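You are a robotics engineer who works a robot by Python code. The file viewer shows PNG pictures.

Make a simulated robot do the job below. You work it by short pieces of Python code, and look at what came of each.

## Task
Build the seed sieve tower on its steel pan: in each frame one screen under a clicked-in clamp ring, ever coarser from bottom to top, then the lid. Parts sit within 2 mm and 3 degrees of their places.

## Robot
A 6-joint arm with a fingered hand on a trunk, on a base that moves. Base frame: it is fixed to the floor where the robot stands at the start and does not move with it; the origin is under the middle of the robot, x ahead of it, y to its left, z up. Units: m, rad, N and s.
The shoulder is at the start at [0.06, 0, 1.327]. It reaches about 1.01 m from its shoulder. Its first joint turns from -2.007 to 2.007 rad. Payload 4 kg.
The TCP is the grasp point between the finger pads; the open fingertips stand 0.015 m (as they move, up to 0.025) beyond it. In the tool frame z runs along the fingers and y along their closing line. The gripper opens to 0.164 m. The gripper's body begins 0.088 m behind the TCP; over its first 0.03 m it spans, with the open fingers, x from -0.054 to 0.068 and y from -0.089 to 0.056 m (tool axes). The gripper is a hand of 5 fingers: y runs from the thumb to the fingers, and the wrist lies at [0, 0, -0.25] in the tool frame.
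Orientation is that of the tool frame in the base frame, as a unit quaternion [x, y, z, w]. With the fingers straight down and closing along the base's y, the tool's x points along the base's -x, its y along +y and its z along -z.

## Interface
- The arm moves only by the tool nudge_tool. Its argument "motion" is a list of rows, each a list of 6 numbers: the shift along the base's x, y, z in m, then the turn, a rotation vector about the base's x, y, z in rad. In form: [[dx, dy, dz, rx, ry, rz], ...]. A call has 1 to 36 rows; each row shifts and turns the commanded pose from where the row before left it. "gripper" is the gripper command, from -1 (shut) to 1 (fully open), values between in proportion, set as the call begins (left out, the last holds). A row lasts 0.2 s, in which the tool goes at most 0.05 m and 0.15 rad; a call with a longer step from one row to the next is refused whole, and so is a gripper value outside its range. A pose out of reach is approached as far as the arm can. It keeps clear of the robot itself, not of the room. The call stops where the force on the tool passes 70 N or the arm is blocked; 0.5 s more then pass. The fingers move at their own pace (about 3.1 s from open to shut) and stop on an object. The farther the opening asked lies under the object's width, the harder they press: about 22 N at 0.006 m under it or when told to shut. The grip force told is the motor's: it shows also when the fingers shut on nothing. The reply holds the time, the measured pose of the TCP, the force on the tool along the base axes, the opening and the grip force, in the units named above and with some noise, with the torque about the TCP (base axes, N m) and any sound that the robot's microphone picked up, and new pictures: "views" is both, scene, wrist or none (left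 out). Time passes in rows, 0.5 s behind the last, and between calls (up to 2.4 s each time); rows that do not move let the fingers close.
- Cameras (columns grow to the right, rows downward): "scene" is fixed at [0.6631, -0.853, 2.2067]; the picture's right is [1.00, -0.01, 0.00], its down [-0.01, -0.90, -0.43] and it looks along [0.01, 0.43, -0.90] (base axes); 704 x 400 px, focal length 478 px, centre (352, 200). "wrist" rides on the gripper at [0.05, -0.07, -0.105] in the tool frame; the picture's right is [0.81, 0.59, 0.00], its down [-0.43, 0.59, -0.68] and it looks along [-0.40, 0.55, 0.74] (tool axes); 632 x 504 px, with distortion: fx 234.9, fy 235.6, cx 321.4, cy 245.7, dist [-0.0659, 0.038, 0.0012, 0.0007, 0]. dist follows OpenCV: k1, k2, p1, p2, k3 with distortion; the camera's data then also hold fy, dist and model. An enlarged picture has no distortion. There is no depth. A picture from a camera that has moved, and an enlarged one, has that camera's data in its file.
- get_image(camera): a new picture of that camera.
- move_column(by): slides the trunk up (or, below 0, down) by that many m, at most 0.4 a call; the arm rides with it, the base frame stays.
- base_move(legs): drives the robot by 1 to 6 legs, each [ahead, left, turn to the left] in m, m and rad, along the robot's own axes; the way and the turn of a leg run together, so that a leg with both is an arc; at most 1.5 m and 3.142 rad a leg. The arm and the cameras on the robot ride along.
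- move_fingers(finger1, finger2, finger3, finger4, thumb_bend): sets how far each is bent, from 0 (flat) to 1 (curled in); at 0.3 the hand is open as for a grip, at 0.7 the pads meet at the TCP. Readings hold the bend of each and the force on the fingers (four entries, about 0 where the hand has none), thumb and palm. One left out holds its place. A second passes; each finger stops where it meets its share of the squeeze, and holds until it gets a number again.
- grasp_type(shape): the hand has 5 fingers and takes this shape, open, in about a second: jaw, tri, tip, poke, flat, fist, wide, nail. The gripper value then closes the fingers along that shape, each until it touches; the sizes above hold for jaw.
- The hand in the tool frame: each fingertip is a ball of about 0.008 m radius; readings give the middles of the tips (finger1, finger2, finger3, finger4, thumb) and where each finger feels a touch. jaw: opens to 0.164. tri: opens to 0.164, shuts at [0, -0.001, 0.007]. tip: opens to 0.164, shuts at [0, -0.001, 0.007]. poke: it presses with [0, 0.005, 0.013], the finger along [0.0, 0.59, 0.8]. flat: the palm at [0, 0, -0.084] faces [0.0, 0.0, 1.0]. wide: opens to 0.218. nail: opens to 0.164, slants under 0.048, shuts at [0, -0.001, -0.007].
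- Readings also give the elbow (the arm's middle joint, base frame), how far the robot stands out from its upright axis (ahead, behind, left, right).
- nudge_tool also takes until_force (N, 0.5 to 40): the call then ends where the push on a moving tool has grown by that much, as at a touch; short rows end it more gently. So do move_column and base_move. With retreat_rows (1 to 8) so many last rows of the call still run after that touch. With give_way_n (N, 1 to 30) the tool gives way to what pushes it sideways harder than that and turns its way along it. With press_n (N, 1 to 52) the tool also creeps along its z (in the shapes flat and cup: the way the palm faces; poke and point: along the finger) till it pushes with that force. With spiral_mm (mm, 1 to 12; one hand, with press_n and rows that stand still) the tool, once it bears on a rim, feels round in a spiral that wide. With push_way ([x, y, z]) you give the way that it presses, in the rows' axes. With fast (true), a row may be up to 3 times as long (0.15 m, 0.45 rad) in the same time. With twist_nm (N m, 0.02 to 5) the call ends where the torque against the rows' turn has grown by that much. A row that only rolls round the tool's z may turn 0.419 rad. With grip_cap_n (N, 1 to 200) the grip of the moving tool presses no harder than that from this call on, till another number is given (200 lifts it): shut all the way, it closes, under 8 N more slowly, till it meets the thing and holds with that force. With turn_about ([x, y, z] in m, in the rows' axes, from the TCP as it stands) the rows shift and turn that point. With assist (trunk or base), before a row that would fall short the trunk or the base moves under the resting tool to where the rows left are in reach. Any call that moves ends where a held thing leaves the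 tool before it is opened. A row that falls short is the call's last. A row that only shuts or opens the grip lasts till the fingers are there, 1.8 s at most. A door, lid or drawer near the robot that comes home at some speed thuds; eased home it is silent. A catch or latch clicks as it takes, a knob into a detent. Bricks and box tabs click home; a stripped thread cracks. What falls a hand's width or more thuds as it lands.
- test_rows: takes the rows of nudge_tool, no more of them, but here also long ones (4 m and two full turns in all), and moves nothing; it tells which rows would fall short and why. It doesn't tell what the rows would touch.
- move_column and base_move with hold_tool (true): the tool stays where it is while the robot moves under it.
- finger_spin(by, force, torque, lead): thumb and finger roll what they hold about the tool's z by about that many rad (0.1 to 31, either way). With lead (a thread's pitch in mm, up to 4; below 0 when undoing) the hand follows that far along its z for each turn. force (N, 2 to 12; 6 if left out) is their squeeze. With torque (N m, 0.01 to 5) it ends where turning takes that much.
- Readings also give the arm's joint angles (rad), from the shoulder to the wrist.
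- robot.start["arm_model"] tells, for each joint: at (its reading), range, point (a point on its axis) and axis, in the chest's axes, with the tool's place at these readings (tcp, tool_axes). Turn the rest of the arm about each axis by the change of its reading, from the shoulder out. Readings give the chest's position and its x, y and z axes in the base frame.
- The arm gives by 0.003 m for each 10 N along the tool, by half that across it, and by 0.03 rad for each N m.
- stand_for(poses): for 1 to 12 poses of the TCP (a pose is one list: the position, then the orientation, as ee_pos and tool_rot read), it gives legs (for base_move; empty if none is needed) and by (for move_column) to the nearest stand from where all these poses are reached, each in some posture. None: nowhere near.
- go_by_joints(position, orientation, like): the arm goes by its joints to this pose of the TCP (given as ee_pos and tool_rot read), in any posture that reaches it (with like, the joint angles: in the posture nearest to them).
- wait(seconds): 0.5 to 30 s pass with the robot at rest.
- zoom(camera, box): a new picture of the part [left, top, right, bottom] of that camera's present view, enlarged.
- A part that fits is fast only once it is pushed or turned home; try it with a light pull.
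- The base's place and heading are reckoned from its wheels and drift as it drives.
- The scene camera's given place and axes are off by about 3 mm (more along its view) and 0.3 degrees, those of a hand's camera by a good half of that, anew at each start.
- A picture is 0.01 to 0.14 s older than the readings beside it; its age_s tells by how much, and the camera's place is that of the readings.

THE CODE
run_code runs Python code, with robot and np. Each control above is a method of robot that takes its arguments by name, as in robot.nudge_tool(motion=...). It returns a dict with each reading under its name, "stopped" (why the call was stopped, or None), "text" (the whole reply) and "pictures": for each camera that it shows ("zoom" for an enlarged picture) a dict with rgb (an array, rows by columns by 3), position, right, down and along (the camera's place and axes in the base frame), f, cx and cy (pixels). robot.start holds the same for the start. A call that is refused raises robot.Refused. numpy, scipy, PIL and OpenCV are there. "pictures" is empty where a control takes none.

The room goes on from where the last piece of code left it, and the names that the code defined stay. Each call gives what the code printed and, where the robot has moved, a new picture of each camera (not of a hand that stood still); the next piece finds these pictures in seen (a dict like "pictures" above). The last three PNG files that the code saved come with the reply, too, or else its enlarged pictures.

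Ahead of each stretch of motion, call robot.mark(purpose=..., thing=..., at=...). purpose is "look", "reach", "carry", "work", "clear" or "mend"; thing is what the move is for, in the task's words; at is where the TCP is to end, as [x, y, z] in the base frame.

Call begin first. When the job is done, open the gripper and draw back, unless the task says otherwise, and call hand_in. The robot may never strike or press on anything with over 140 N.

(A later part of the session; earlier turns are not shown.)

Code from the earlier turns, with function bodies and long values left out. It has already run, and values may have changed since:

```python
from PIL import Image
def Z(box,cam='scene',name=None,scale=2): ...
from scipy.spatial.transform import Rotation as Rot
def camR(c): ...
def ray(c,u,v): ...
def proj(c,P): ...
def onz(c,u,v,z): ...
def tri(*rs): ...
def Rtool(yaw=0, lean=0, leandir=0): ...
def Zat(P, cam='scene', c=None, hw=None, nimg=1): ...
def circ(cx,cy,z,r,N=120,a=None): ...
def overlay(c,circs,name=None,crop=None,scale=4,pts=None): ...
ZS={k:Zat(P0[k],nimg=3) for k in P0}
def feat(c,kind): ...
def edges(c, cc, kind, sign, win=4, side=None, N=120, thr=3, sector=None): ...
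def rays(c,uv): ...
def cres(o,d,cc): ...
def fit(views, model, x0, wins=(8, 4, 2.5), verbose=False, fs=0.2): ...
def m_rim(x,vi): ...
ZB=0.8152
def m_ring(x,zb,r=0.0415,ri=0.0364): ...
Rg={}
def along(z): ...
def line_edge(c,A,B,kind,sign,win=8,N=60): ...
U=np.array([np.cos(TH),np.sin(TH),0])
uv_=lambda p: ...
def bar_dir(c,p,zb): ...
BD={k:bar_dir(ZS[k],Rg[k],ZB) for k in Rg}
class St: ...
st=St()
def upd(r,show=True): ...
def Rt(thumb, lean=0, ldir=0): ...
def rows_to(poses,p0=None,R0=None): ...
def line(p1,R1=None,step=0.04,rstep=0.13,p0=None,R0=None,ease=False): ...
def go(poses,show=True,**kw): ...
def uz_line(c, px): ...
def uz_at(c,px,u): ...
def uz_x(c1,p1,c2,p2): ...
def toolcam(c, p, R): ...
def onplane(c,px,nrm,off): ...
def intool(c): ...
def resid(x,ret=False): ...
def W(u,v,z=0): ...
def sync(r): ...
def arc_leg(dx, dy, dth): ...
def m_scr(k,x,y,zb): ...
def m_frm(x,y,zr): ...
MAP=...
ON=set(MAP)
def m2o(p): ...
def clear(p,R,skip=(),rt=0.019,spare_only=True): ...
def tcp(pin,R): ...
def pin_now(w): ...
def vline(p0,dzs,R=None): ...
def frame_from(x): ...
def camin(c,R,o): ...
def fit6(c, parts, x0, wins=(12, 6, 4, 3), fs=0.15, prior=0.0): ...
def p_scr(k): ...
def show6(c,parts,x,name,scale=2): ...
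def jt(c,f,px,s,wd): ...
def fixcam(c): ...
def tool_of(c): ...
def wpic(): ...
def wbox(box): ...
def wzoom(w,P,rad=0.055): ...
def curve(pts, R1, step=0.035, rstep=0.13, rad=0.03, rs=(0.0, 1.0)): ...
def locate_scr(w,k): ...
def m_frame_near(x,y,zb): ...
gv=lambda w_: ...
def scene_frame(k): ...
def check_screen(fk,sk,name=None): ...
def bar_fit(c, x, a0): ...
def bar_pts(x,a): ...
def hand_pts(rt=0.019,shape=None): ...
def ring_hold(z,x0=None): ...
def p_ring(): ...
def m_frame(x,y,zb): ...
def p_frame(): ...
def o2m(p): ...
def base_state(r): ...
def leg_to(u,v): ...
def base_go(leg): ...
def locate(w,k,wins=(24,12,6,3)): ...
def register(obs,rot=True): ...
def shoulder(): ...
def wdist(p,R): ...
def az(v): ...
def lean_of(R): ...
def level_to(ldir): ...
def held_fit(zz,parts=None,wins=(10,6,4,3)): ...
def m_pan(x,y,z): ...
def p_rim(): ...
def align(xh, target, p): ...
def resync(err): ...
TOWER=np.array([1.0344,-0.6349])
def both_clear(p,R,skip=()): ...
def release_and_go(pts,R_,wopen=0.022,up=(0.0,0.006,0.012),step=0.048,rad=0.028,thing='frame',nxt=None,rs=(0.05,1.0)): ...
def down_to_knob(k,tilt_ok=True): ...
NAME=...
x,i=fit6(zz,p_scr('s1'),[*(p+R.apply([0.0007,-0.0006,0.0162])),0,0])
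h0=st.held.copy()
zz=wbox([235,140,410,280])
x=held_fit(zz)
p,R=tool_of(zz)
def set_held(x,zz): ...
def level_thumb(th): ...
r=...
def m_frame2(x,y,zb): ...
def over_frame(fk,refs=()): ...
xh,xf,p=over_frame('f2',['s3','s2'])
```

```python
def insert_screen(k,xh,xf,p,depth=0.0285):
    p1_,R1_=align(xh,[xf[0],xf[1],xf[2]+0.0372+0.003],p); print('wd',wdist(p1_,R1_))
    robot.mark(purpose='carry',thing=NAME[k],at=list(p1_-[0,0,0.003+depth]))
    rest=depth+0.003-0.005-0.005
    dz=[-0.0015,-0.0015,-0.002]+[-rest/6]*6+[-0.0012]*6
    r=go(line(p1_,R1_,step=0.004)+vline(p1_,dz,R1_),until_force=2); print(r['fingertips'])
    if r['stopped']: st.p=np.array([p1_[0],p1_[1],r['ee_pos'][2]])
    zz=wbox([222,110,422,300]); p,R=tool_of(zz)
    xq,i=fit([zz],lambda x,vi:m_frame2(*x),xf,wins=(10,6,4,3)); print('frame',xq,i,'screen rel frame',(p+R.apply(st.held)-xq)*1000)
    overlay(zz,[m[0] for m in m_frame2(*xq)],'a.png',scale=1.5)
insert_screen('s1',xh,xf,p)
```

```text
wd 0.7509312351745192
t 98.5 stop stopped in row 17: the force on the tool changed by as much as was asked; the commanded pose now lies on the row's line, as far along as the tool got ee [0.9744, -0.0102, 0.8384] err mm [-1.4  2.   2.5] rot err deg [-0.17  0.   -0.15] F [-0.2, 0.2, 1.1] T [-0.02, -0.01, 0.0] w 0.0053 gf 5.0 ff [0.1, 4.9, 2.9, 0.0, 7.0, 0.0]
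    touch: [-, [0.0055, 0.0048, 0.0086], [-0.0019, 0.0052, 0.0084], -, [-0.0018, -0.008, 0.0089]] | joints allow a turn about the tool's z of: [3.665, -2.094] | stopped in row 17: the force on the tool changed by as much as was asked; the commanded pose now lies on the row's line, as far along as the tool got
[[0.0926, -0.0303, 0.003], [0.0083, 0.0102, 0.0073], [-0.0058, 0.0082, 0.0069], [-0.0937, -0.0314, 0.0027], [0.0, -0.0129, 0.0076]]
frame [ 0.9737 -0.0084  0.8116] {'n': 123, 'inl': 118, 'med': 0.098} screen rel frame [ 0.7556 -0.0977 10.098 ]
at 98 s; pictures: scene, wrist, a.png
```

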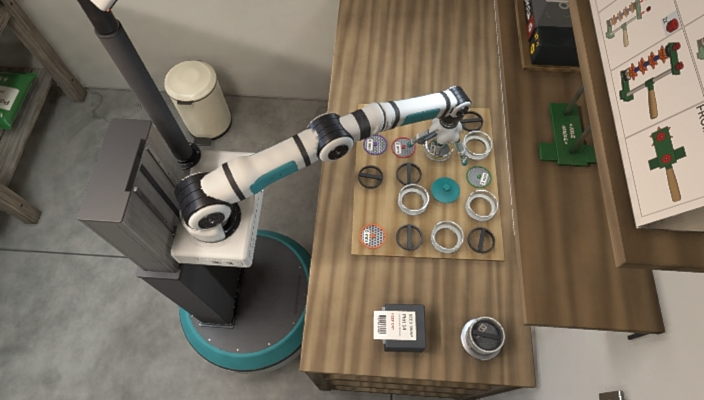

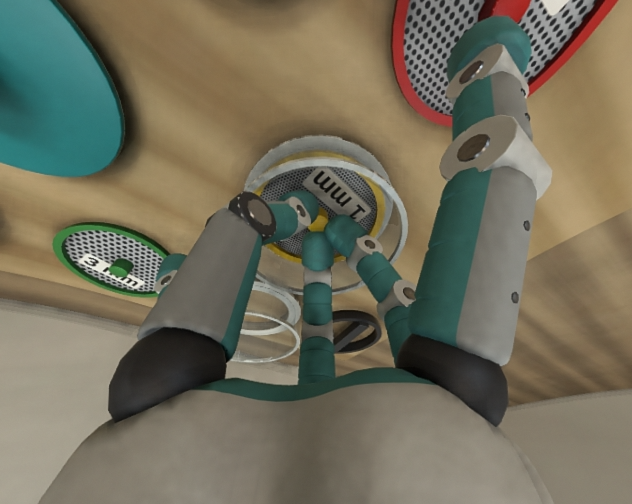

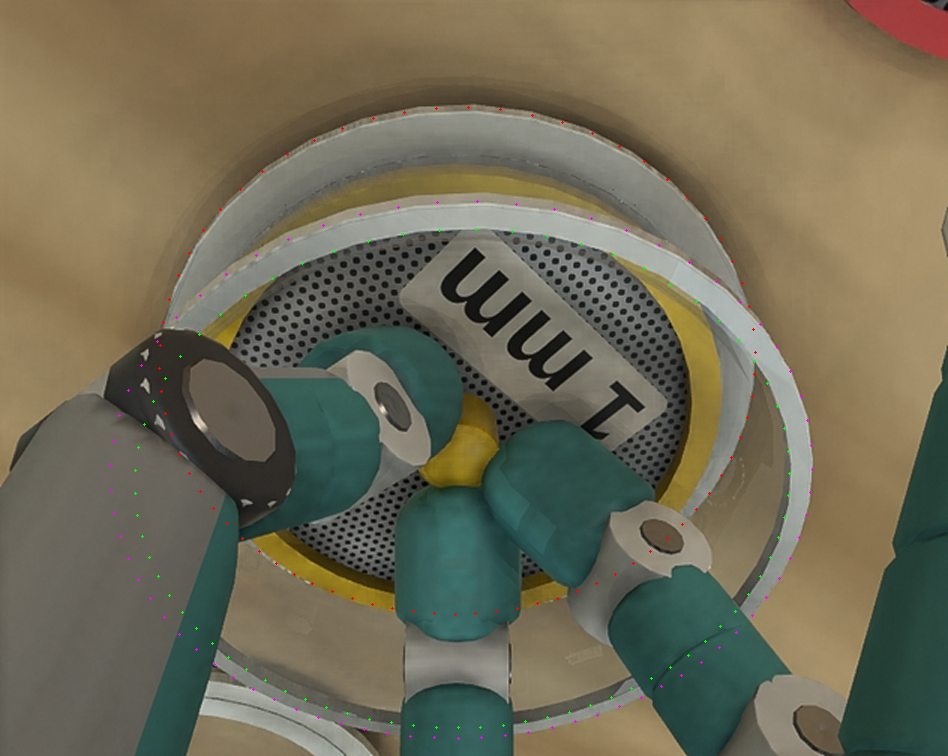

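```python
for k in Rg:
    a,s_=bar_fit(ZS[k],np.r_[Rg[k],ZB],BD[k]); print(k,round(np.degrees(BD[k]),1),round(np.degrees(a),1),round(s_,1)); BD[k]=a
PINR=np.array([0,-0.0003,0.0065])
def ring_pose(k,th,sg,lean=10,h=0.0103,extra=None):
    R_=Rt(th,lean,th+sg*90)
    if extra is not None: R_=Rot.from_rotvec(np.radians(extra[0])*np.array([np.sin(np.radians(extra[1])),-np.cos(np.radians(extra[1])),0]))*R_
    return np.r_[m2o(MAP[k]),st.zb+h]-R_.apply(PINR),R_
def cl2(p,R,skip=()):
    o=[]
    for s in('park','hold'):
        st.spare=s; o.append([a for a in clear(p,R,skip) if a[0]!='board'][0])
    return o
bd=np.degrees(BD['r3']+st.T[2])
for th,sg in [(bd+90,1),(bd+95,1),(bd+100,1),(bd-90,-1)]:
    for lean in(10,11.5): print(round(th),sg,lean,cl2(*ring_pose('r3',th,sg,lean),['r3']))
for sg in(1,-1):
  for th in range(-180,180,15):
    R_=Rt(th,10,th+sg*90); p_=np.r_[m2o(MAP['f2']),st.zb+0.0235]-R_.apply(PINR); st.spare='hold'
    print(sg,th,round(wdist(p_,R_),3),[a for a in clear(p_,R_) if a[0]!='board'][:2])
```

```text
r1 82.0 85.5 40.0
r2 6.0 4.8 60.2
r3 170.0 168.5 78.3
r4 85.5 87.0 41.5
r5 86.5 87.0 31.9
r6 73.5 73.0 42.2
258 1 10 [('f4', 1), ('f4', 8)]
258 1 11.5 [('f4', 4), ('f4', 8)]
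263 1 10 [('f4', 3), ('f4', 11)]
263 1 11.5 [('f4', 6), ('f4', 11)]
268 1 10 [('f4', 7), ('r4', 11)]
268 1 11.5 [('f4', 9), ('r4', 13)]
78 -1 10 [('r4', 25), ('r4', 7)]
78 -1 11.5 [('r4', 27), ('r4', 9)]
1 -180 0.771 [('lid', 31), ('f2', 33)]
1 -165 0.76 [('lid', 23), ('f2', 33)]
1 -150 0.749 [('s2', 19), ('lid', 24)]
1 -135 0.737 [('s2', -3), ('f2', 33)]
1 -120 0.726 [('s2', -3), ('f2', 33)]
1 -105 0.717 [('s2', -3), ('f3', 18)]
1 -90 0.711 [('f3', -3), ('s2', 0)]
1 -75 0.707 [('r4', -6), ('f3', -3)]
1 -60 0.706 [('r4', -7), ('f3', -3)]
1 -45 0.708 [('f3', 3), ('r4', 11)]
1 -30 0.714 [('lid', 9), ('f3', 28)]
1 -15 0.722 [('lid', 0), ('f2', 33)]
1 0 0.732 [('lid', 9), ('f2', 33)]
1 15 0.743 [('s3', 24), ('lid', 30)]
1 30 0.754 [('s3', 15), ('f3', 33)]
1 45 0.766 [('f3', 7), ('s3', 21)]
1 60 0.776 [('f3', -8), ('f2', 33)]
1 75 0.784 [('f3', -8), ('s2', 32)]
1 90 0.79 [('f3', -8), ('s2', 30)]
1 105 0.794 [('f3', 12), ('r2', 21)]
1 120 0.795 [('r2', 21), ('s2', 30)]
1 135 0.792 [('r4', 22), ('f2', 33)]
1 150 0.788 [('r4', 20), ('f2', 33)]
1 165 0.78 [('r4', 22), ('f2', 33)]
-1 -180 0.732 [('lid', 16), ('r4', 25)]
-1 -165 0.743 [('lid', 2), ('f2', 33)]
-1 -150 0.755 [('lid', 4), ('f2', 33)]
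-1 -135 0.766 [('lid', 21), ('s2', 30)]
-1 -120 0.776 [('s3', 16), ('s2', 27)]
-1 -105 0.785 [('f3', 17), ('s3', 17)]
-1 -90 0.791 [('f3', -8), ('r4', 27)]
-1 -75 0.794 [('f3', -8), ('r4', 20)]
-1 -60 0.795 [('f3', -8), ('r4', 20)]
-1 -45 0.792 [('f3', 2), ('r2', 26)]
-1 -30 0.787 [('r2', 19), ('lid', 26)]
-1 -15 0.78 [('lid', 23), ('r2', 28)]
-1 0 0.77 [('lid', 27), ('f2', 33)]
-1 15 0.76 [('f2', 33), ('lid', 41)]
-1 30 0.748 [('f3', 33), ('f2', 33)]
-1 45 0.736 [('f3', 7), ('f2', 33)]
-1 60 0.726 [('f3', -3), ('s2', 29)]
-1 75 0.717 [('f3', -3), ('s2', 4)]
-1 90 0.71 [('f3', -3), ('s2', -3)]
-1 105 0.706 [('s2', -3), ('f3', 13)]
-1 120 0.706 [('s2', -3), ('r4', 22)]
-1 135 0.708 [('r4', 0), ('s2', 15)]
-1 150 0.714 [('r4', -8), ('f2', 33)]
-1 165 0.722 [('r4', 3), ('f2', 33)]
at 98 s; pictures: none, as the robot has not moved
```

```python
def release(thing,wopen,dz=(0.005,0.012,0.015)):
    robot.mark(purpose='clear',thing=thing,at=list(st.p+[0,0,sum(dz)]))
    return go([(st.p,st.R)]+vline(st.p,dz),gripper=gv(wopen),grip_cap_n=200)
r=release('1 mm screen',0.018,dz=(0.006,0.014,0.016))
st.spare='park'
gp,R_=ring_pose('r3',263,1,11); hov=gp+[0,0,0.035]
robot.mark(purpose='reach',thing='clamp ring',at=list(gp))
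poses=curve([st.p+[-0.03,-0.012,0.022],hov+[0.025,0.01,0.025],hov],R_,step=0.04,rad=0.02)
print(len(poses),[clear(*a,spare_only=False)[0] for a in poses])
r=go(poses,gripper=gv(0.027)); print(r['joint angles'])
check_screen('f2','s1','a.png')
```

```text
t 101.3 stop None ee [0.9722, -0.0111, 0.8729] err mm [-3.6  1.1 -1.5] rot err deg [-0.18  0.   -0.27] F [0.6, 0.4, 0.6] T [0.0, 0.03, -0.01] w 0.0178 gf 0.1 ff [0.0, 0.1, 0.1, 0.1, 0.0, 0.0]
    joints allow a turn about the tool's z of: [3.665, -2.269]
9 [('f2', 20), ('f2', 30), ('f2', 31), ('f2', 49), ('r4', 50), ('r3', 52), ('r3', 45), ('r3', 33), ('r3', 20)]
t 104.2 stop None ee [0.7365, -0.1057, 0.8625] err mm [-2.4  2.  -0.8] rot err deg [ 0.08 -0.28 -0.02] F [0.4, 0.0, 0.9] T [-0.04, 0.03, 0.0] w 0.0254 gf 0.0 ff [0.0, 0.1, 0.0, 0.0, 0.1, 0.0]
    joints allow a turn about the tool's z of: [3.665, -2.269]
[-0.634, 0.476, 0.0, 2.072, -0.272, 0.45, -0.668]
frame [ 0.9683 -0.0022] [1.893 1.016] {'n': 111, 'inl': 102, 'med': 0.049}
screen bottom over board (far edge) 8.79314297011402 {'n': 58, 'inl': 34, 'med': 0.303}
screen bottom over board (knob) 8.977370756256043 {'n': 56, 'inl': 45, 'med': 0.114}
at 104 s; pictures: scene, wrist, a.png
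```

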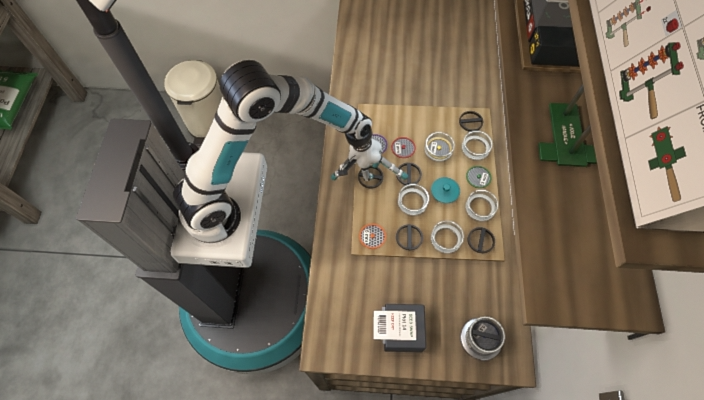

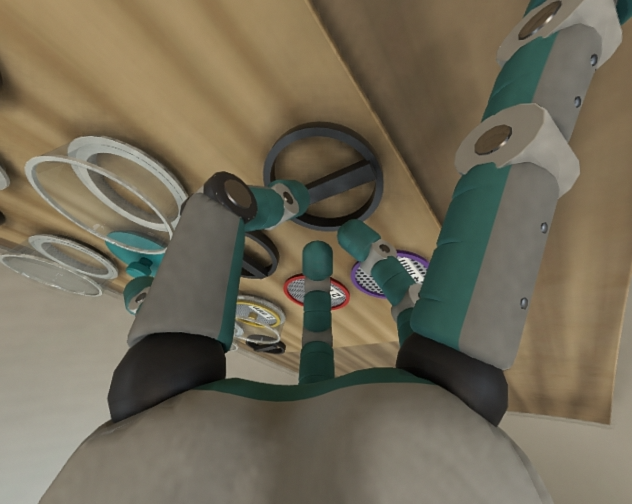

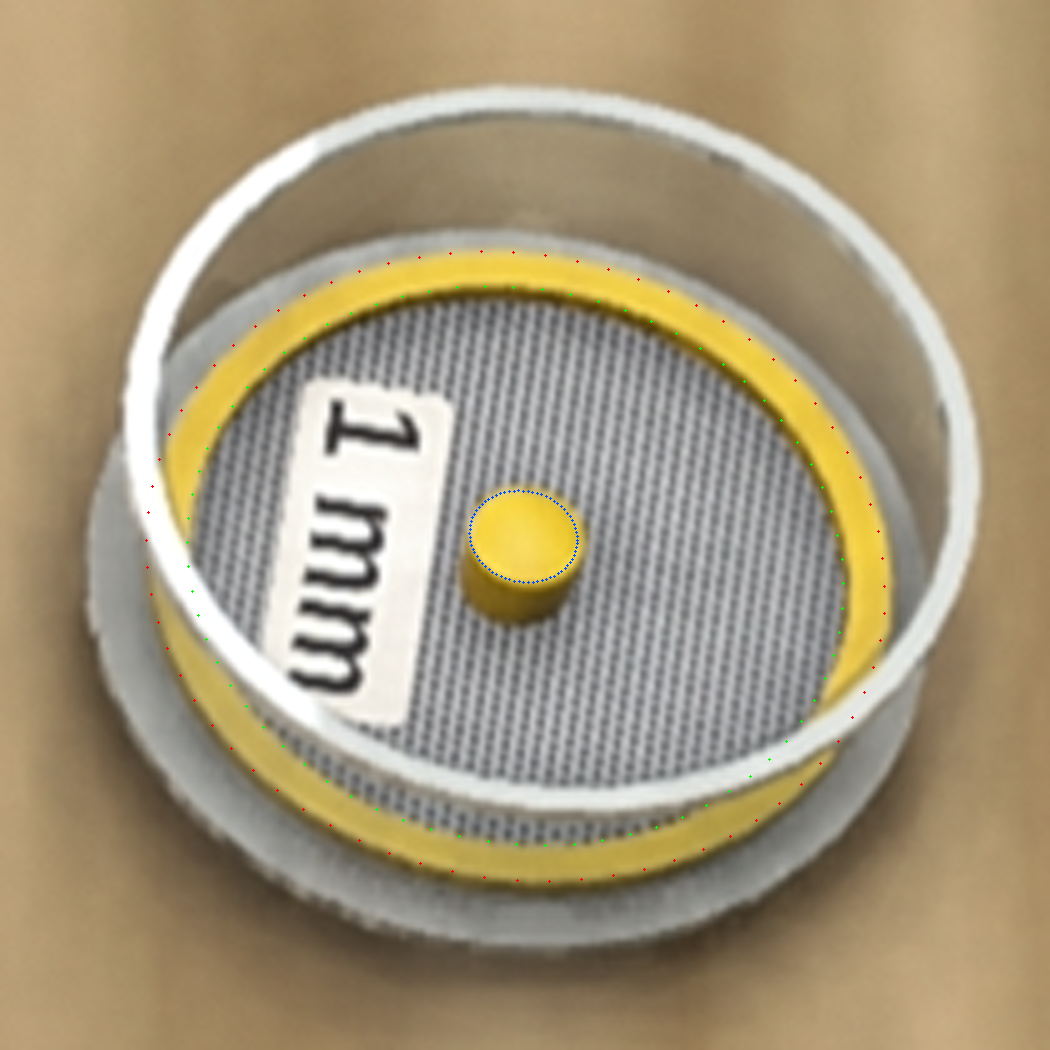

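```python
st.p=st.p+[-0.0022,0.0018,-0.0005]
def down_to_bar(k,Rwant=None,h=0.0103,turn=0.0):
    w=wpic(); xg,i,z=locate(w,k,wins=(20,10,5,3)); p,R=tool_of(z); a,s_=bar_fit(z,xg,BD[k]+st.T[2])
    print(xg,i,'bar',np.degrees(a),'thumb',az(R.apply([0,-1,0])),'tool',p,'cmd',st.p); assert i['inl']>80
    overlay(z,[(xg[0],xg[1],xg[2]+m[0][2],m[0][3]) for m in p_ring()],'b.png',scale=1,pts=bar_pts(xg,a))
    mis=(az(R.apply([0,-1,0]))-np.degrees(a)-90-turn+90)%180-90
    dR=Rot.from_euler('z',-mis,degrees=True) if abs(mis)>1.5 else Rot.identity(); print('yaw fix',-mis)
    d=np.r_[xg[:2],xg[2]+h]-(p+(dR*R).apply(PINR)); print('d',d); assert np.abs(d[:2]).max()<0.008
    tp=st.p+d; Rc=dR*st.R
    robot.mark(purpose='reach',thing='clamp ring',at=list(tp))
    r=go(line(tp+[0,0,0.010],Rc,step=0.009)+vline(tp+[0,0,0.010],[-0.005,-0.003,-0.002],Rc),until_force=3)
    if r['stopped']: st.p[2]=r['ee_pos'][2]
    zz=wbox([235,130,420,280]); p,R=tool_of(zz)
    x,i=fit([zz],lambda x,vi:[((x[0],x[1],x[2]+m[0][2],m[0][3]),*m[1:]) for m in p_ring()],xg,wins=(20,10,5,3)); print(i,'ring vs pin',(x-(p+R.apply(PINR)))*1000)
    st.held=R.inv().apply(x-p); st.heldR=R.inv(); st.parts=p_ring()
    overlay(zz,[],'a.png',scale=1.5)
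down_to_bar('r3',turn=5)
```

```text
[ 0.7388 -0.1088  0.8128] {'n': 155, 'inl': 134, 'med': 0.145} bar 167.23125403026103 thumb -96.96883413345519 tool [ 0.7368 -0.1059  0.8639] cmd [ 0.7367 -0.1059  0.8628]
yaw fix -0.7999118362837976
d [ 0.0008 -0.0025 -0.0344]
t 106.1 stop None ee [0.7366, -0.1098, 0.8283] err mm [-0.9 -1.4 -0.1] rot err deg [ 0.08 -0.28 -0.02] F [0.0, 0.4, 0.4] T [0.0, 0.04, -0.01] w 0.0254 gf 0.0 ff [0.0, 0.0, 0.0, 0.0, 0.0, 0.1]
    joints allow a turn about the tool's z of: [3.665, -2.269]
{'n': 105, 'inl': 89, 'med': 0.072} ring vs pin [ -0.1108   0.2512 -11.0644]
at 106 s; pictures: scene, wrist, b.png, a.png
```

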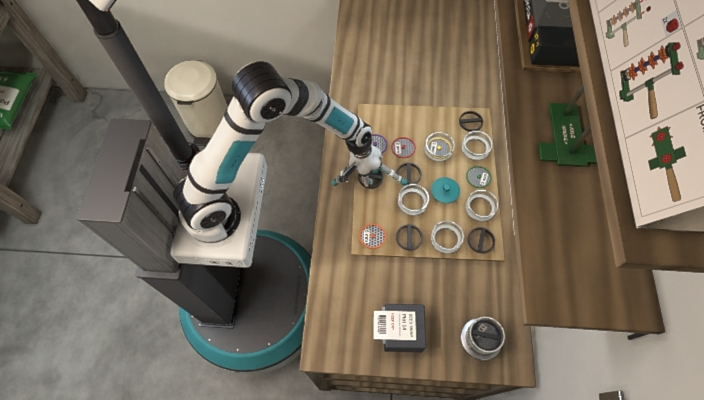

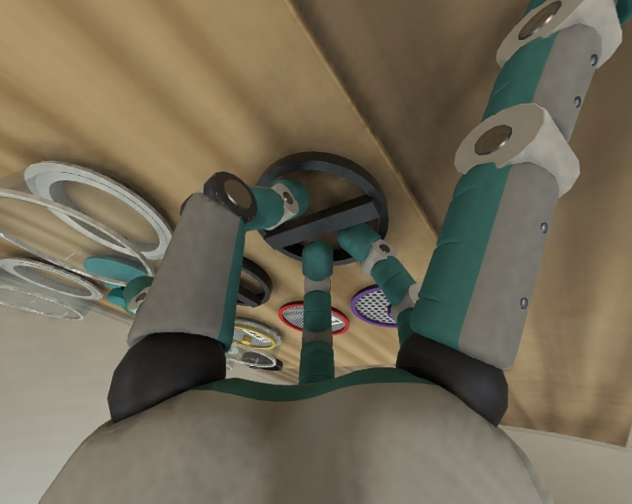

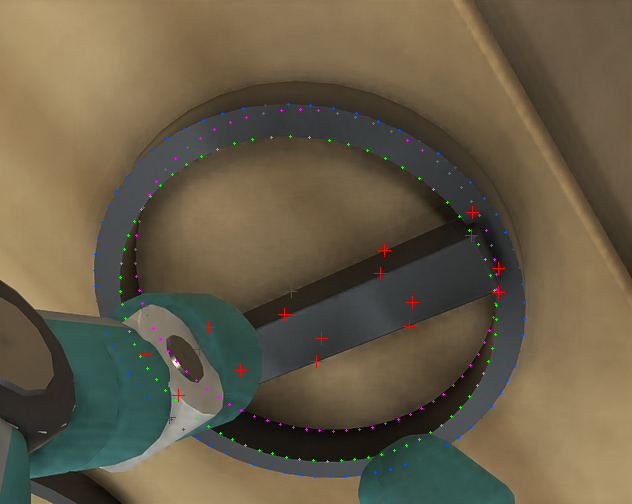

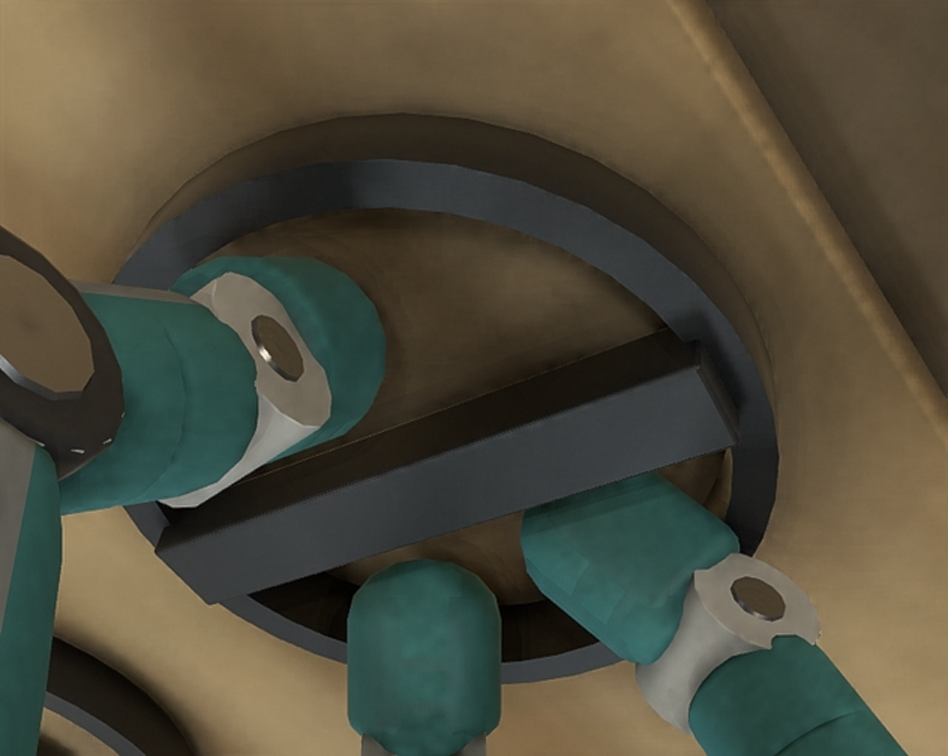

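```python
def pinch_rows(n=4): return [(st.p+[0,0,-0.00005*(j+1)],st.R) for j in range(n)]
ON.discard('r3'); st.spare='hold'
R_=level_thumb(-153); c_=m2o(MAP['f2']); hov=np.r_[c_,st.zr+0.012]-R_.apply(st.held); print(wdist(hov,R_),wdist(hov-[0,0,0.036],R_))
robot.mark(purpose='carry',thing='clamp ring',at=list(hov-[0,0,0.036]))
poses=curve([st.p+[0,0,0.064],hov+[-0.02,-0.01,0.016],hov],R_,step=0.032,rad=0.025,rs=(0.2,0.95))
print(len(poses),[clear(*a)[0] for a in poses],max(wdist(*a) for a in poses))
assert min(clear(*a)[0][1] for a in poses[1:])>5
print(robot.test_rows(motion=rows_to(poses))['text'][:60])
r=go(pinch_rows()+poses,gripper=-1,grip_cap_n=16); print(r['joint angles'],r['fingertips'])
```

```text
0.7525413307474913 0.753564616055708
13 [('board', 0), ('board', 19), ('board', 41), ('board', 50), ('f4', 50), ('board', 51), ('s4', 49), ('s4', 47), ('s2', 47), ('s2', 45), ('s2', 45), ('board', 43), ('board', 35)] 0.7525413307474913
every row is in reach
fingertips at the last pose, as now be
t 111.5 stop None ee [0.9752, -0.0062, 0.877] err mm [ 0.5  0.7 -1.2] rot err deg [-0.21 -0.1   0.13] F [-1.1, 0.4, 0.2] T [0.01, 0.0, 0.01] w 0.0101 gf 15.8 ff [0.1, 8.9, 10.5, 0.0, 16.8, 0.0]
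    touch: [-, [0.0061, 0.0043, 0.0059], [-0.0059, 0.0053, 0.0064], -, [-0.0003, -0.0081, 0.0057]] | joints allow a turn about the tool's z of: [2.793, -2.967]
[-0.611, 1.286, 0.0, 0.536, -0.206, 1.328, 0.098] [[0.1002, -0.0322, -0.0002], [0.0064, 0.0098, 0.0055], [-0.0075, 0.009, 0.007], [-0.0891, -0.0301, 0.0047], [-0.0003, -0.0131, 0.0058]]
at 112 s; pictures: scene, wrist
```

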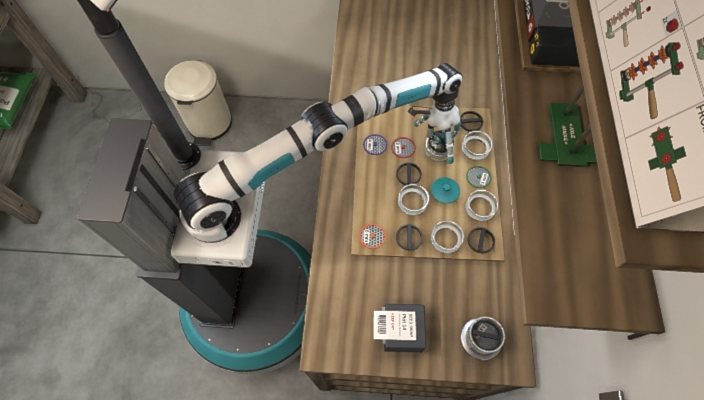

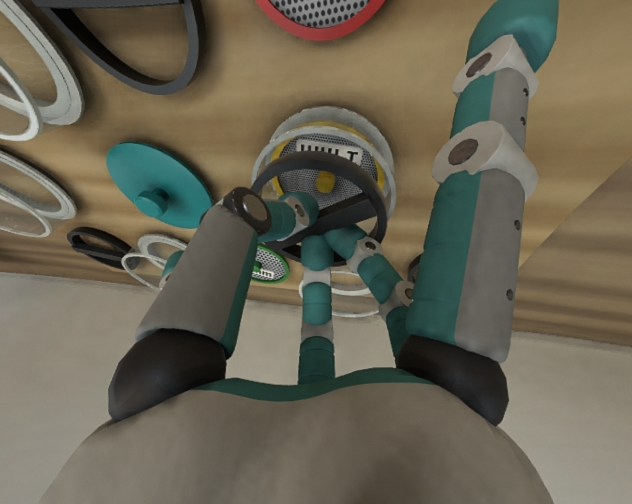

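```python
def over_frame(fk,refs=(),full=False):
    w=wpic(); c0=np.r_[m2o(MAP[fk]),st.zb]; E=[]
    for k in refs:
        x,i,z=locate(w,k,wins=(16,8,5,3)); e=np.r_[x[:2]+m2o(MAP[fk])-m2o(MAP[k]),x[2]]; print(' via',k,e,i)
        if i['inl']>0.7*i['n'] and i['inl']>40: E.append(e)
    if E: c0=np.mean(E,0)
    zz=wbox([222,92,422,285]); xh=held_fit(zz); set_held(xh,zz)
    if full: xf,i=fit([zz],lambda x,vi:m_frame2(*x),c0,wins=(12,8,4,3))
    else:
        xf,i=fit([zz],lambda x,vi:m_frame2(x[0],x[1],c0[2])[:3],c0[:2],wins=(6,4,3) if E else (14,8,4,3)); xf=np.r_[xf,c0[2]]
    print(' frame',xf,i,'offset mm',(xf-xh[:3])*1000)
    im=overlay(zz,[m[0] for m in m_frame2(*xf)],scale=1.5); im2=show6(zz,st.parts,xh,None,scale=1.5)
    m=np.any(im2!=overlay(zz,[],scale=1.5),axis=2); im[m]=im2[m]; Image.fromarray(im).save('a.png')
    return xh,xf,tool_of(zz)[0]
xh,xf,p=over_frame('f2',['s2'],full=True)
```

```text
via s2 [ 0.976  -0.0073  0.8133] {'n': 45, 'inl': 45, 'med': 0.018}
held [ 0.9758 -0.0081  0.8628] tilt [-0.06 -0.81] in tool [ 0.0016 -0.0011  0.0165] {'n': 188, 'inl': 149, 'med': 0.064}
 frame [ 0.9757 -0.0078  0.8128] {'n': 116, 'inl': 97, 'med': 0.123} offset mm [ -0.1525   0.2822 -49.9252]
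at 112 s; pictures: a.png
```

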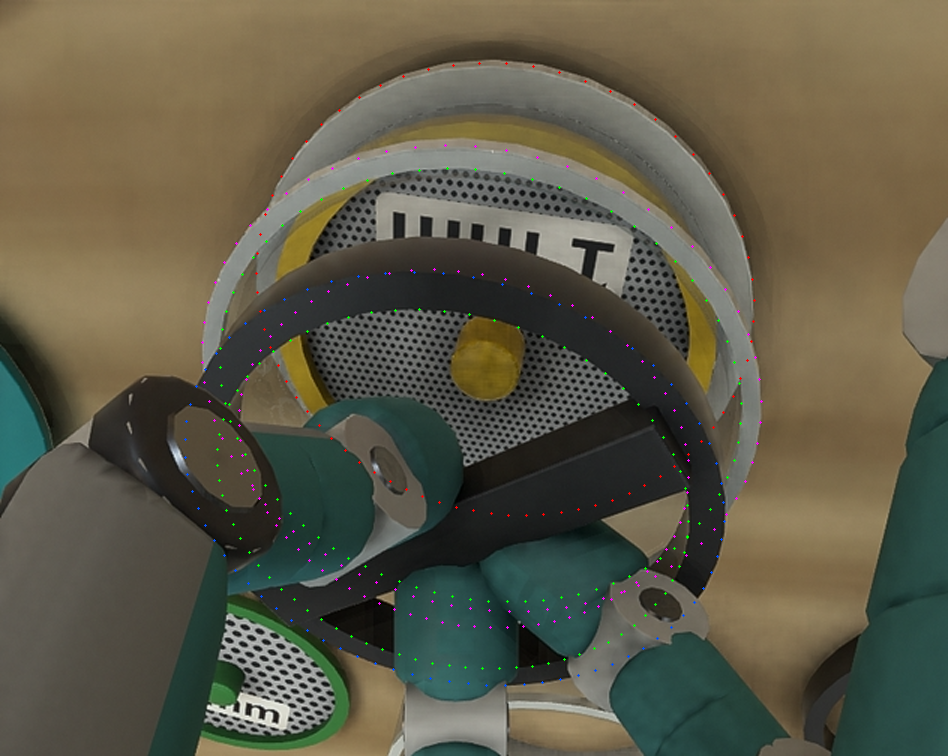

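```python
def insert_ring(xh,xf,p):
    xh=xh.copy(); xh[3:]*=0.6
    p1_,R1_=align(xh,[xf[0],xf[1],xf[2]+0.0372+0.003],p); print('wd',wdist(p1_,R1_),wdist(p1_-[0,0,0.027],R1_))
    robot.mark(purpose='work',thing='clamp ring',at=list(p1_-[0,0,0.0275]))
    e=np.array(st.r['ee_pos'])-st.p
    r=go(line(p1_,R1_,step=0.005)+vline(p1_,[-0.002]*3+[-0.005]*3+[-0.0015]*11,R1_),until_force=10)
    st.p=np.array([p1_[0],p1_[1],r['ee_pos'][2]-0.0005])
    zz=wbox([222,110,422,300]); p,R=tool_of(zz)
    xq,i=fit([zz],lambda x,vi:m_frame2(*x),xf,wins=(10,6,4,3)); print('frame',xq,i,'ring rel frame',(p+R.apply(st.held)-xq)*1000)
    overlay(zz,[m[0] for m in m_frame2(*xq)],'a.png',scale=1.5)
    st.held=R.inv().apply(xq-p); st.heldR=R.inv(); st.parts=p_rim()
    return r
r=insert_ring(xh,xf,p)
```

```text
wd 0.7528344977622442 0.7537492685250117
t 115.4 stop stopped in row 17: the force on the tool changed by as much as was asked; the commanded pose now lies on the row's line, as far along as the tool got ee [0.9744, -0.0065, 0.8435] err mm [-0.3  0.2 12.5] rot err deg [-0.17 -0.24  0.1 ] F [0.4, 0.3, 3.8] T [-0.03, -0.03, 0.0] w 0.0102 gf 16.3 ff [0.1, 8.7, 10.9, 0.0, 17.5, 0.0]
    touch: [-, [0.0067, 0.0049, 0.0054], [-0.0061, 0.0038, 0.0061], -, [-0.0001, -0.008, 0.0058]] | joints allow a turn about the tool's z of: [2.793, -2.967] | heard: snap | stopped in row 17: the force on the tool changed by as much as was asked; the commanded pose now lies on the row's line, as far along as the tool got
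frame [ 0.9752 -0.0086  0.8105] {'n': 142, 'inl': 118, 'med': 0.102} ring rel frame [ 0.384   0.2625 14.6615]
at 115 s; pictures: scene, wrist, a.png
```

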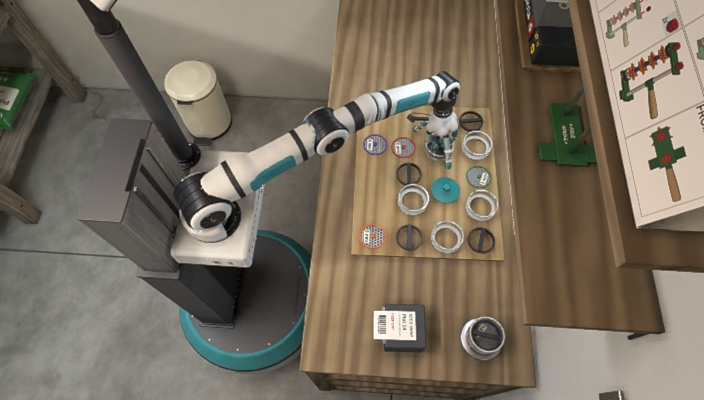

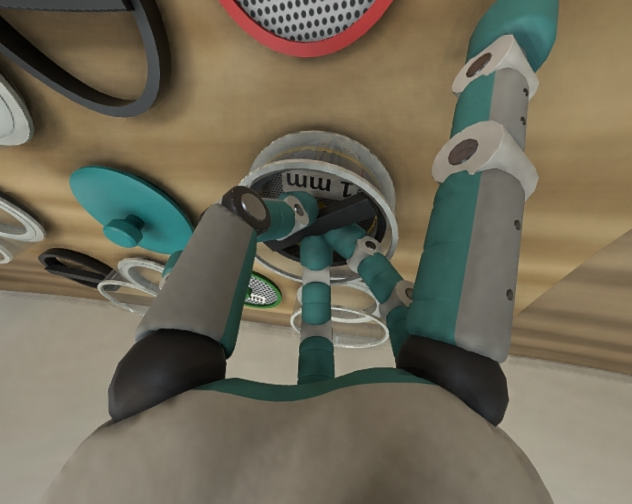

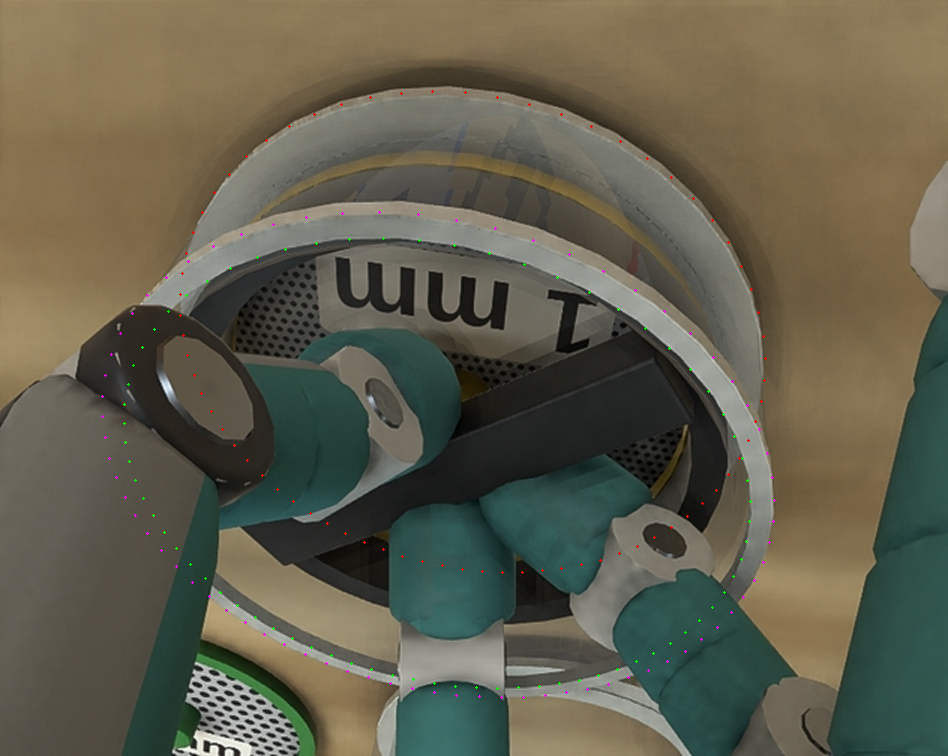

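```python
def to_tower(thing,first=(0.003,0.007,0.012,0.016),extra=0.008,via=None):
    rad=az(np.r_[TOWER,0]-shoulder()); R_=level_to(rad)
    hov=np.r_[TOWER,st.ztop+0.012]-R_.apply(st.held); print('hov',hov,lean_of(R_),'wd',wdist(hov,R_),wdist(hov-[0,0,0.017],R_))
    up=vline(st.p,first); p0=st.p; st.p=up[-1][0]
    zc=max(hov[2]+extra,st.zr+0.018-R_.apply(st.held)[2])
    dirn=(hov-st.p)*[1,1,0]; dirn/=np.linalg.norm(dirn)
    z1=min(zc,st.zr+0.022-R_.apply(st.held)[2])
    pts=[np.r_[st.p[:2]+dirn[:2]*0.004,max(z1,st.p[2]+0.02)]]+(via or [])+[np.r_[(hov-dirn*0.115)[:2]-0.012*U[:2],zc],hov+[0,0,extra*0.5]-dirn*0.03,hov]
    poses=up+curve(pts,R_,step=0.04,rad=0.02,rs=(0.05,0.9)); st.p=p0
    print(len(poses),'max wd',max(wdist(*a) for a in poses),'spare',min((clear(*a)[0][1] for a in poses[3:])))
    # clearance of the held frame over the parts and the tower
    cl=[]
    for p_,Rr in poses[len(first):]:
        b=p_+Rr.apply(st.held)
        for k in ON:
            top={'f':0.0375,'s':0.01,'r':0.014,'l':0.036,'p':st.ztop-st.zb}[k[0]]; c=TOWER if k=='pan' else m2o(MAP[k])
            cl.append((round(1000*float(np.hypot(max(0,np.linalg.norm(b[:2]-c)-0.0945),max(0,b[2]-st.zb-top)))),k))
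    print('held clearance',sorted(cl)[:4])
    t=robot.test_rows(motion=rows_to(poses))['text']; print(t[:200].split('\n')[0])
    robot.mark(purpose='carry',thing=thing,at=list(hov-[0,0,0.017]))
    return poses
ON.discard('f2')
poses=to_tower('frame with 1 mm screen')
```

```text
hov [ 1.0333 -0.6327  0.9155] (11.411777542253356, -22.187111567191767) wd 0.7431282345396271 0.7425269841075343
25 max wd 0.7537516990592887 spare 31
held clearance [(12, 'pan'), (14, 'pan'), (16, 'pan'), (17, 'pan')]
every row is in reach
at 115 s; pictures: scene, wrist
```

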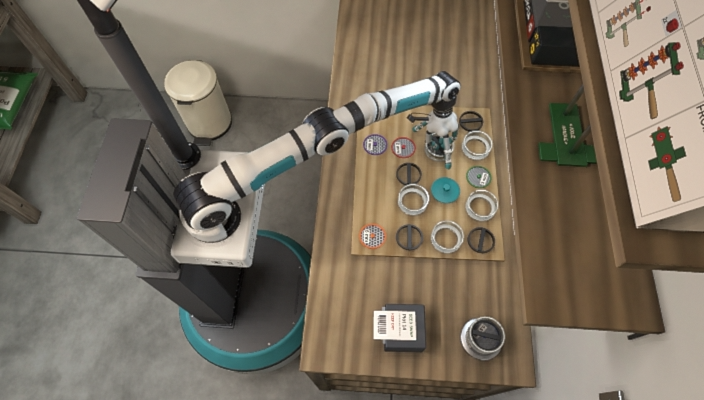

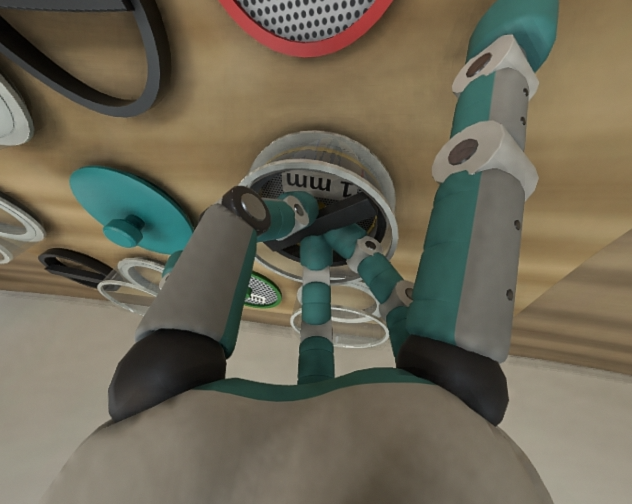

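```python
r=go(poses); print(r['joint angles'])
```

```text
t 121.0 stop None ee [1.0324, -0.6342, 0.9142] err mm [-0.9 -1.5 -1.3] rot err deg [ 0.15 -0.35 -0.55] F [0.2, 0.8, -0.8] T [0.0, -0.01, 0.0] w 0.0095 gf 16.1 ff [0.0, 8.0, 9.8, 0.0, 16.8, 0.0]
    touch: [-, [0.0074, 0.0038, 0.0065], [-0.0065, 0.0042, 0.0064], -, [0.0002, -0.0082, 0.0068]] | joints allow a turn about the tool's z of: [4.538, -1.396]
[0.293, 1.157, 0.0, 0.686, 0.003, 1.093, -1.587]
at 121 s; pictures: scene, wrist
```

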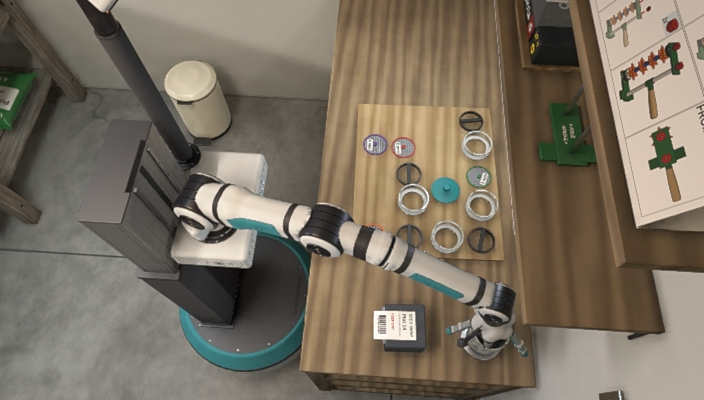

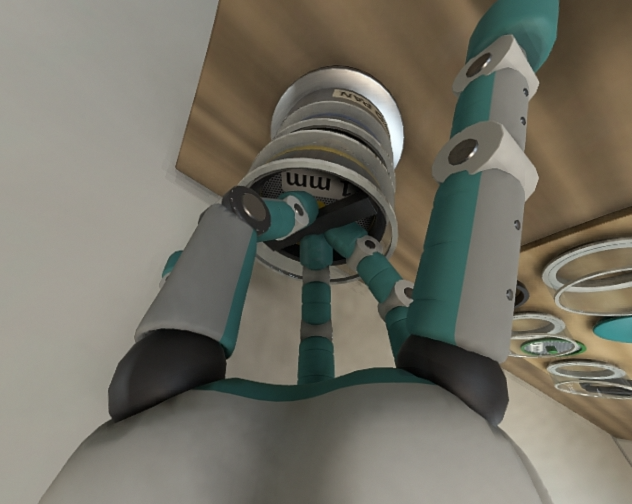

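```python
PANZ=0.8395
def m_top(x,y,z): return [((x,y,z,0.0441),'white',-1,'near'),((x,y,z-0.0025,0.0471),'white',1,'near'),((x,y,z-0.0309,0.0472),'white',1,'near')]
def over_tower():
    zz=wbox([222,110,422,300]); xh=held_fit(zz); set_held(xh,zz)
    w=wpic(); q=proj(w,np.r_[circ(*TOWER,PANZ-0.033,0.066,N=24),circ(*TOWER,st.ztop,0.052,N=24)]); 
    zp=wbox([int(q[:,0].min())-4,int(q[:,1].min())-4,int(q[:,0].max())+4,int(min(q[:,1].max(),215))])
    xq,i=fit([zp],lambda x,vi:m_pan(*x),[*TOWER,PANZ],wins=(14,8,4,3)); print(' pan',xq,i)
    xt,i=fit([zp],lambda x,vi:m_top(x[0],x[1],st.ztop+xq[2]-PANZ),xq[:2],wins=(8,5,3)); xt=np.r_[xt,st.ztop+xq[2]-PANZ]; print(' top',xt,i,'offset mm',(xt-xh[:3])*1000)
    overlay(zp,[m[0] for m in m_top(*xt)]+[m[0] for m in m_pan(*xq)],'a.png',scale=2)
    return xh,xt,xq,tool_of(zz)[0]
xh,xt,xq,p=over_tower()
```

```text
held [ 1.0335 -0.637   0.8818] tilt [-0.6  -0.97] in tool [ 0.004  -0.0017  0.0319] {'n': 149, 'inl': 140, 'med': 0.043}
 pan [ 1.034  -0.6362  0.8393] {'n': 110, 'inl': 90, 'med': 0.091}
 top [ 1.0331 -0.6351  0.8722] {'n': 106, 'inl': 102, 'med': 0.065} offset mm [-0.3255  1.8754 -9.6125]
at 121 s; pictures: a.png
```

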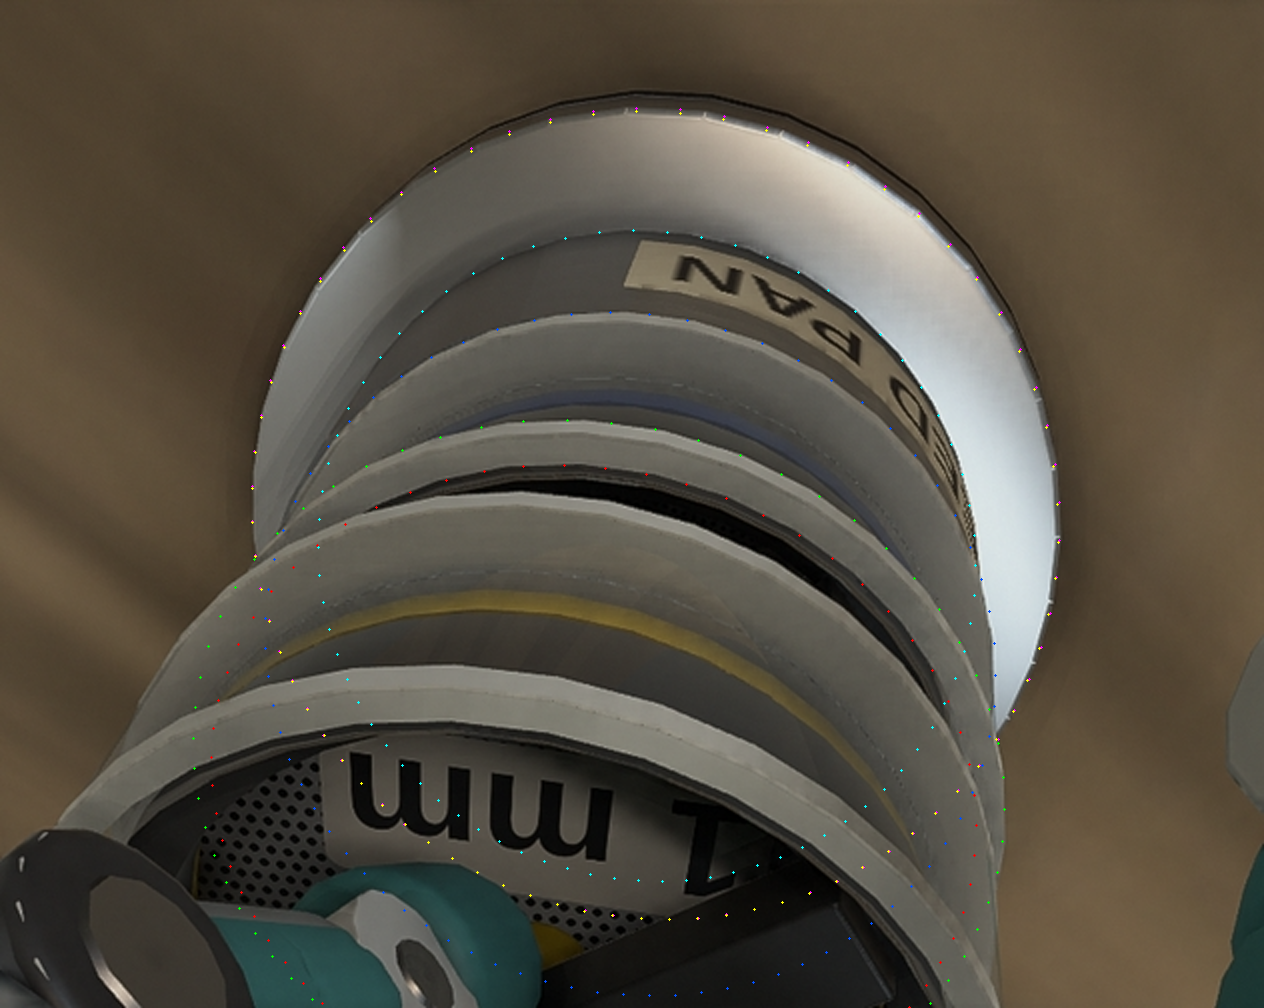

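```python
zj=wbox([265,92,335,148]); overlay(zj,[(*xq,0.047),(*xt[:2],xt[2]-0.0309,0.0472)],'a.png',scale=2)
zj2=wbox([335,92,405,160]); overlay(zj2,[(*xq,0.047),(*xt[:2],xt[2]-0.0309,0.0472)],'b.png',scale=2);
```

```text
at 121 s; pictures: a.png, b.png
```

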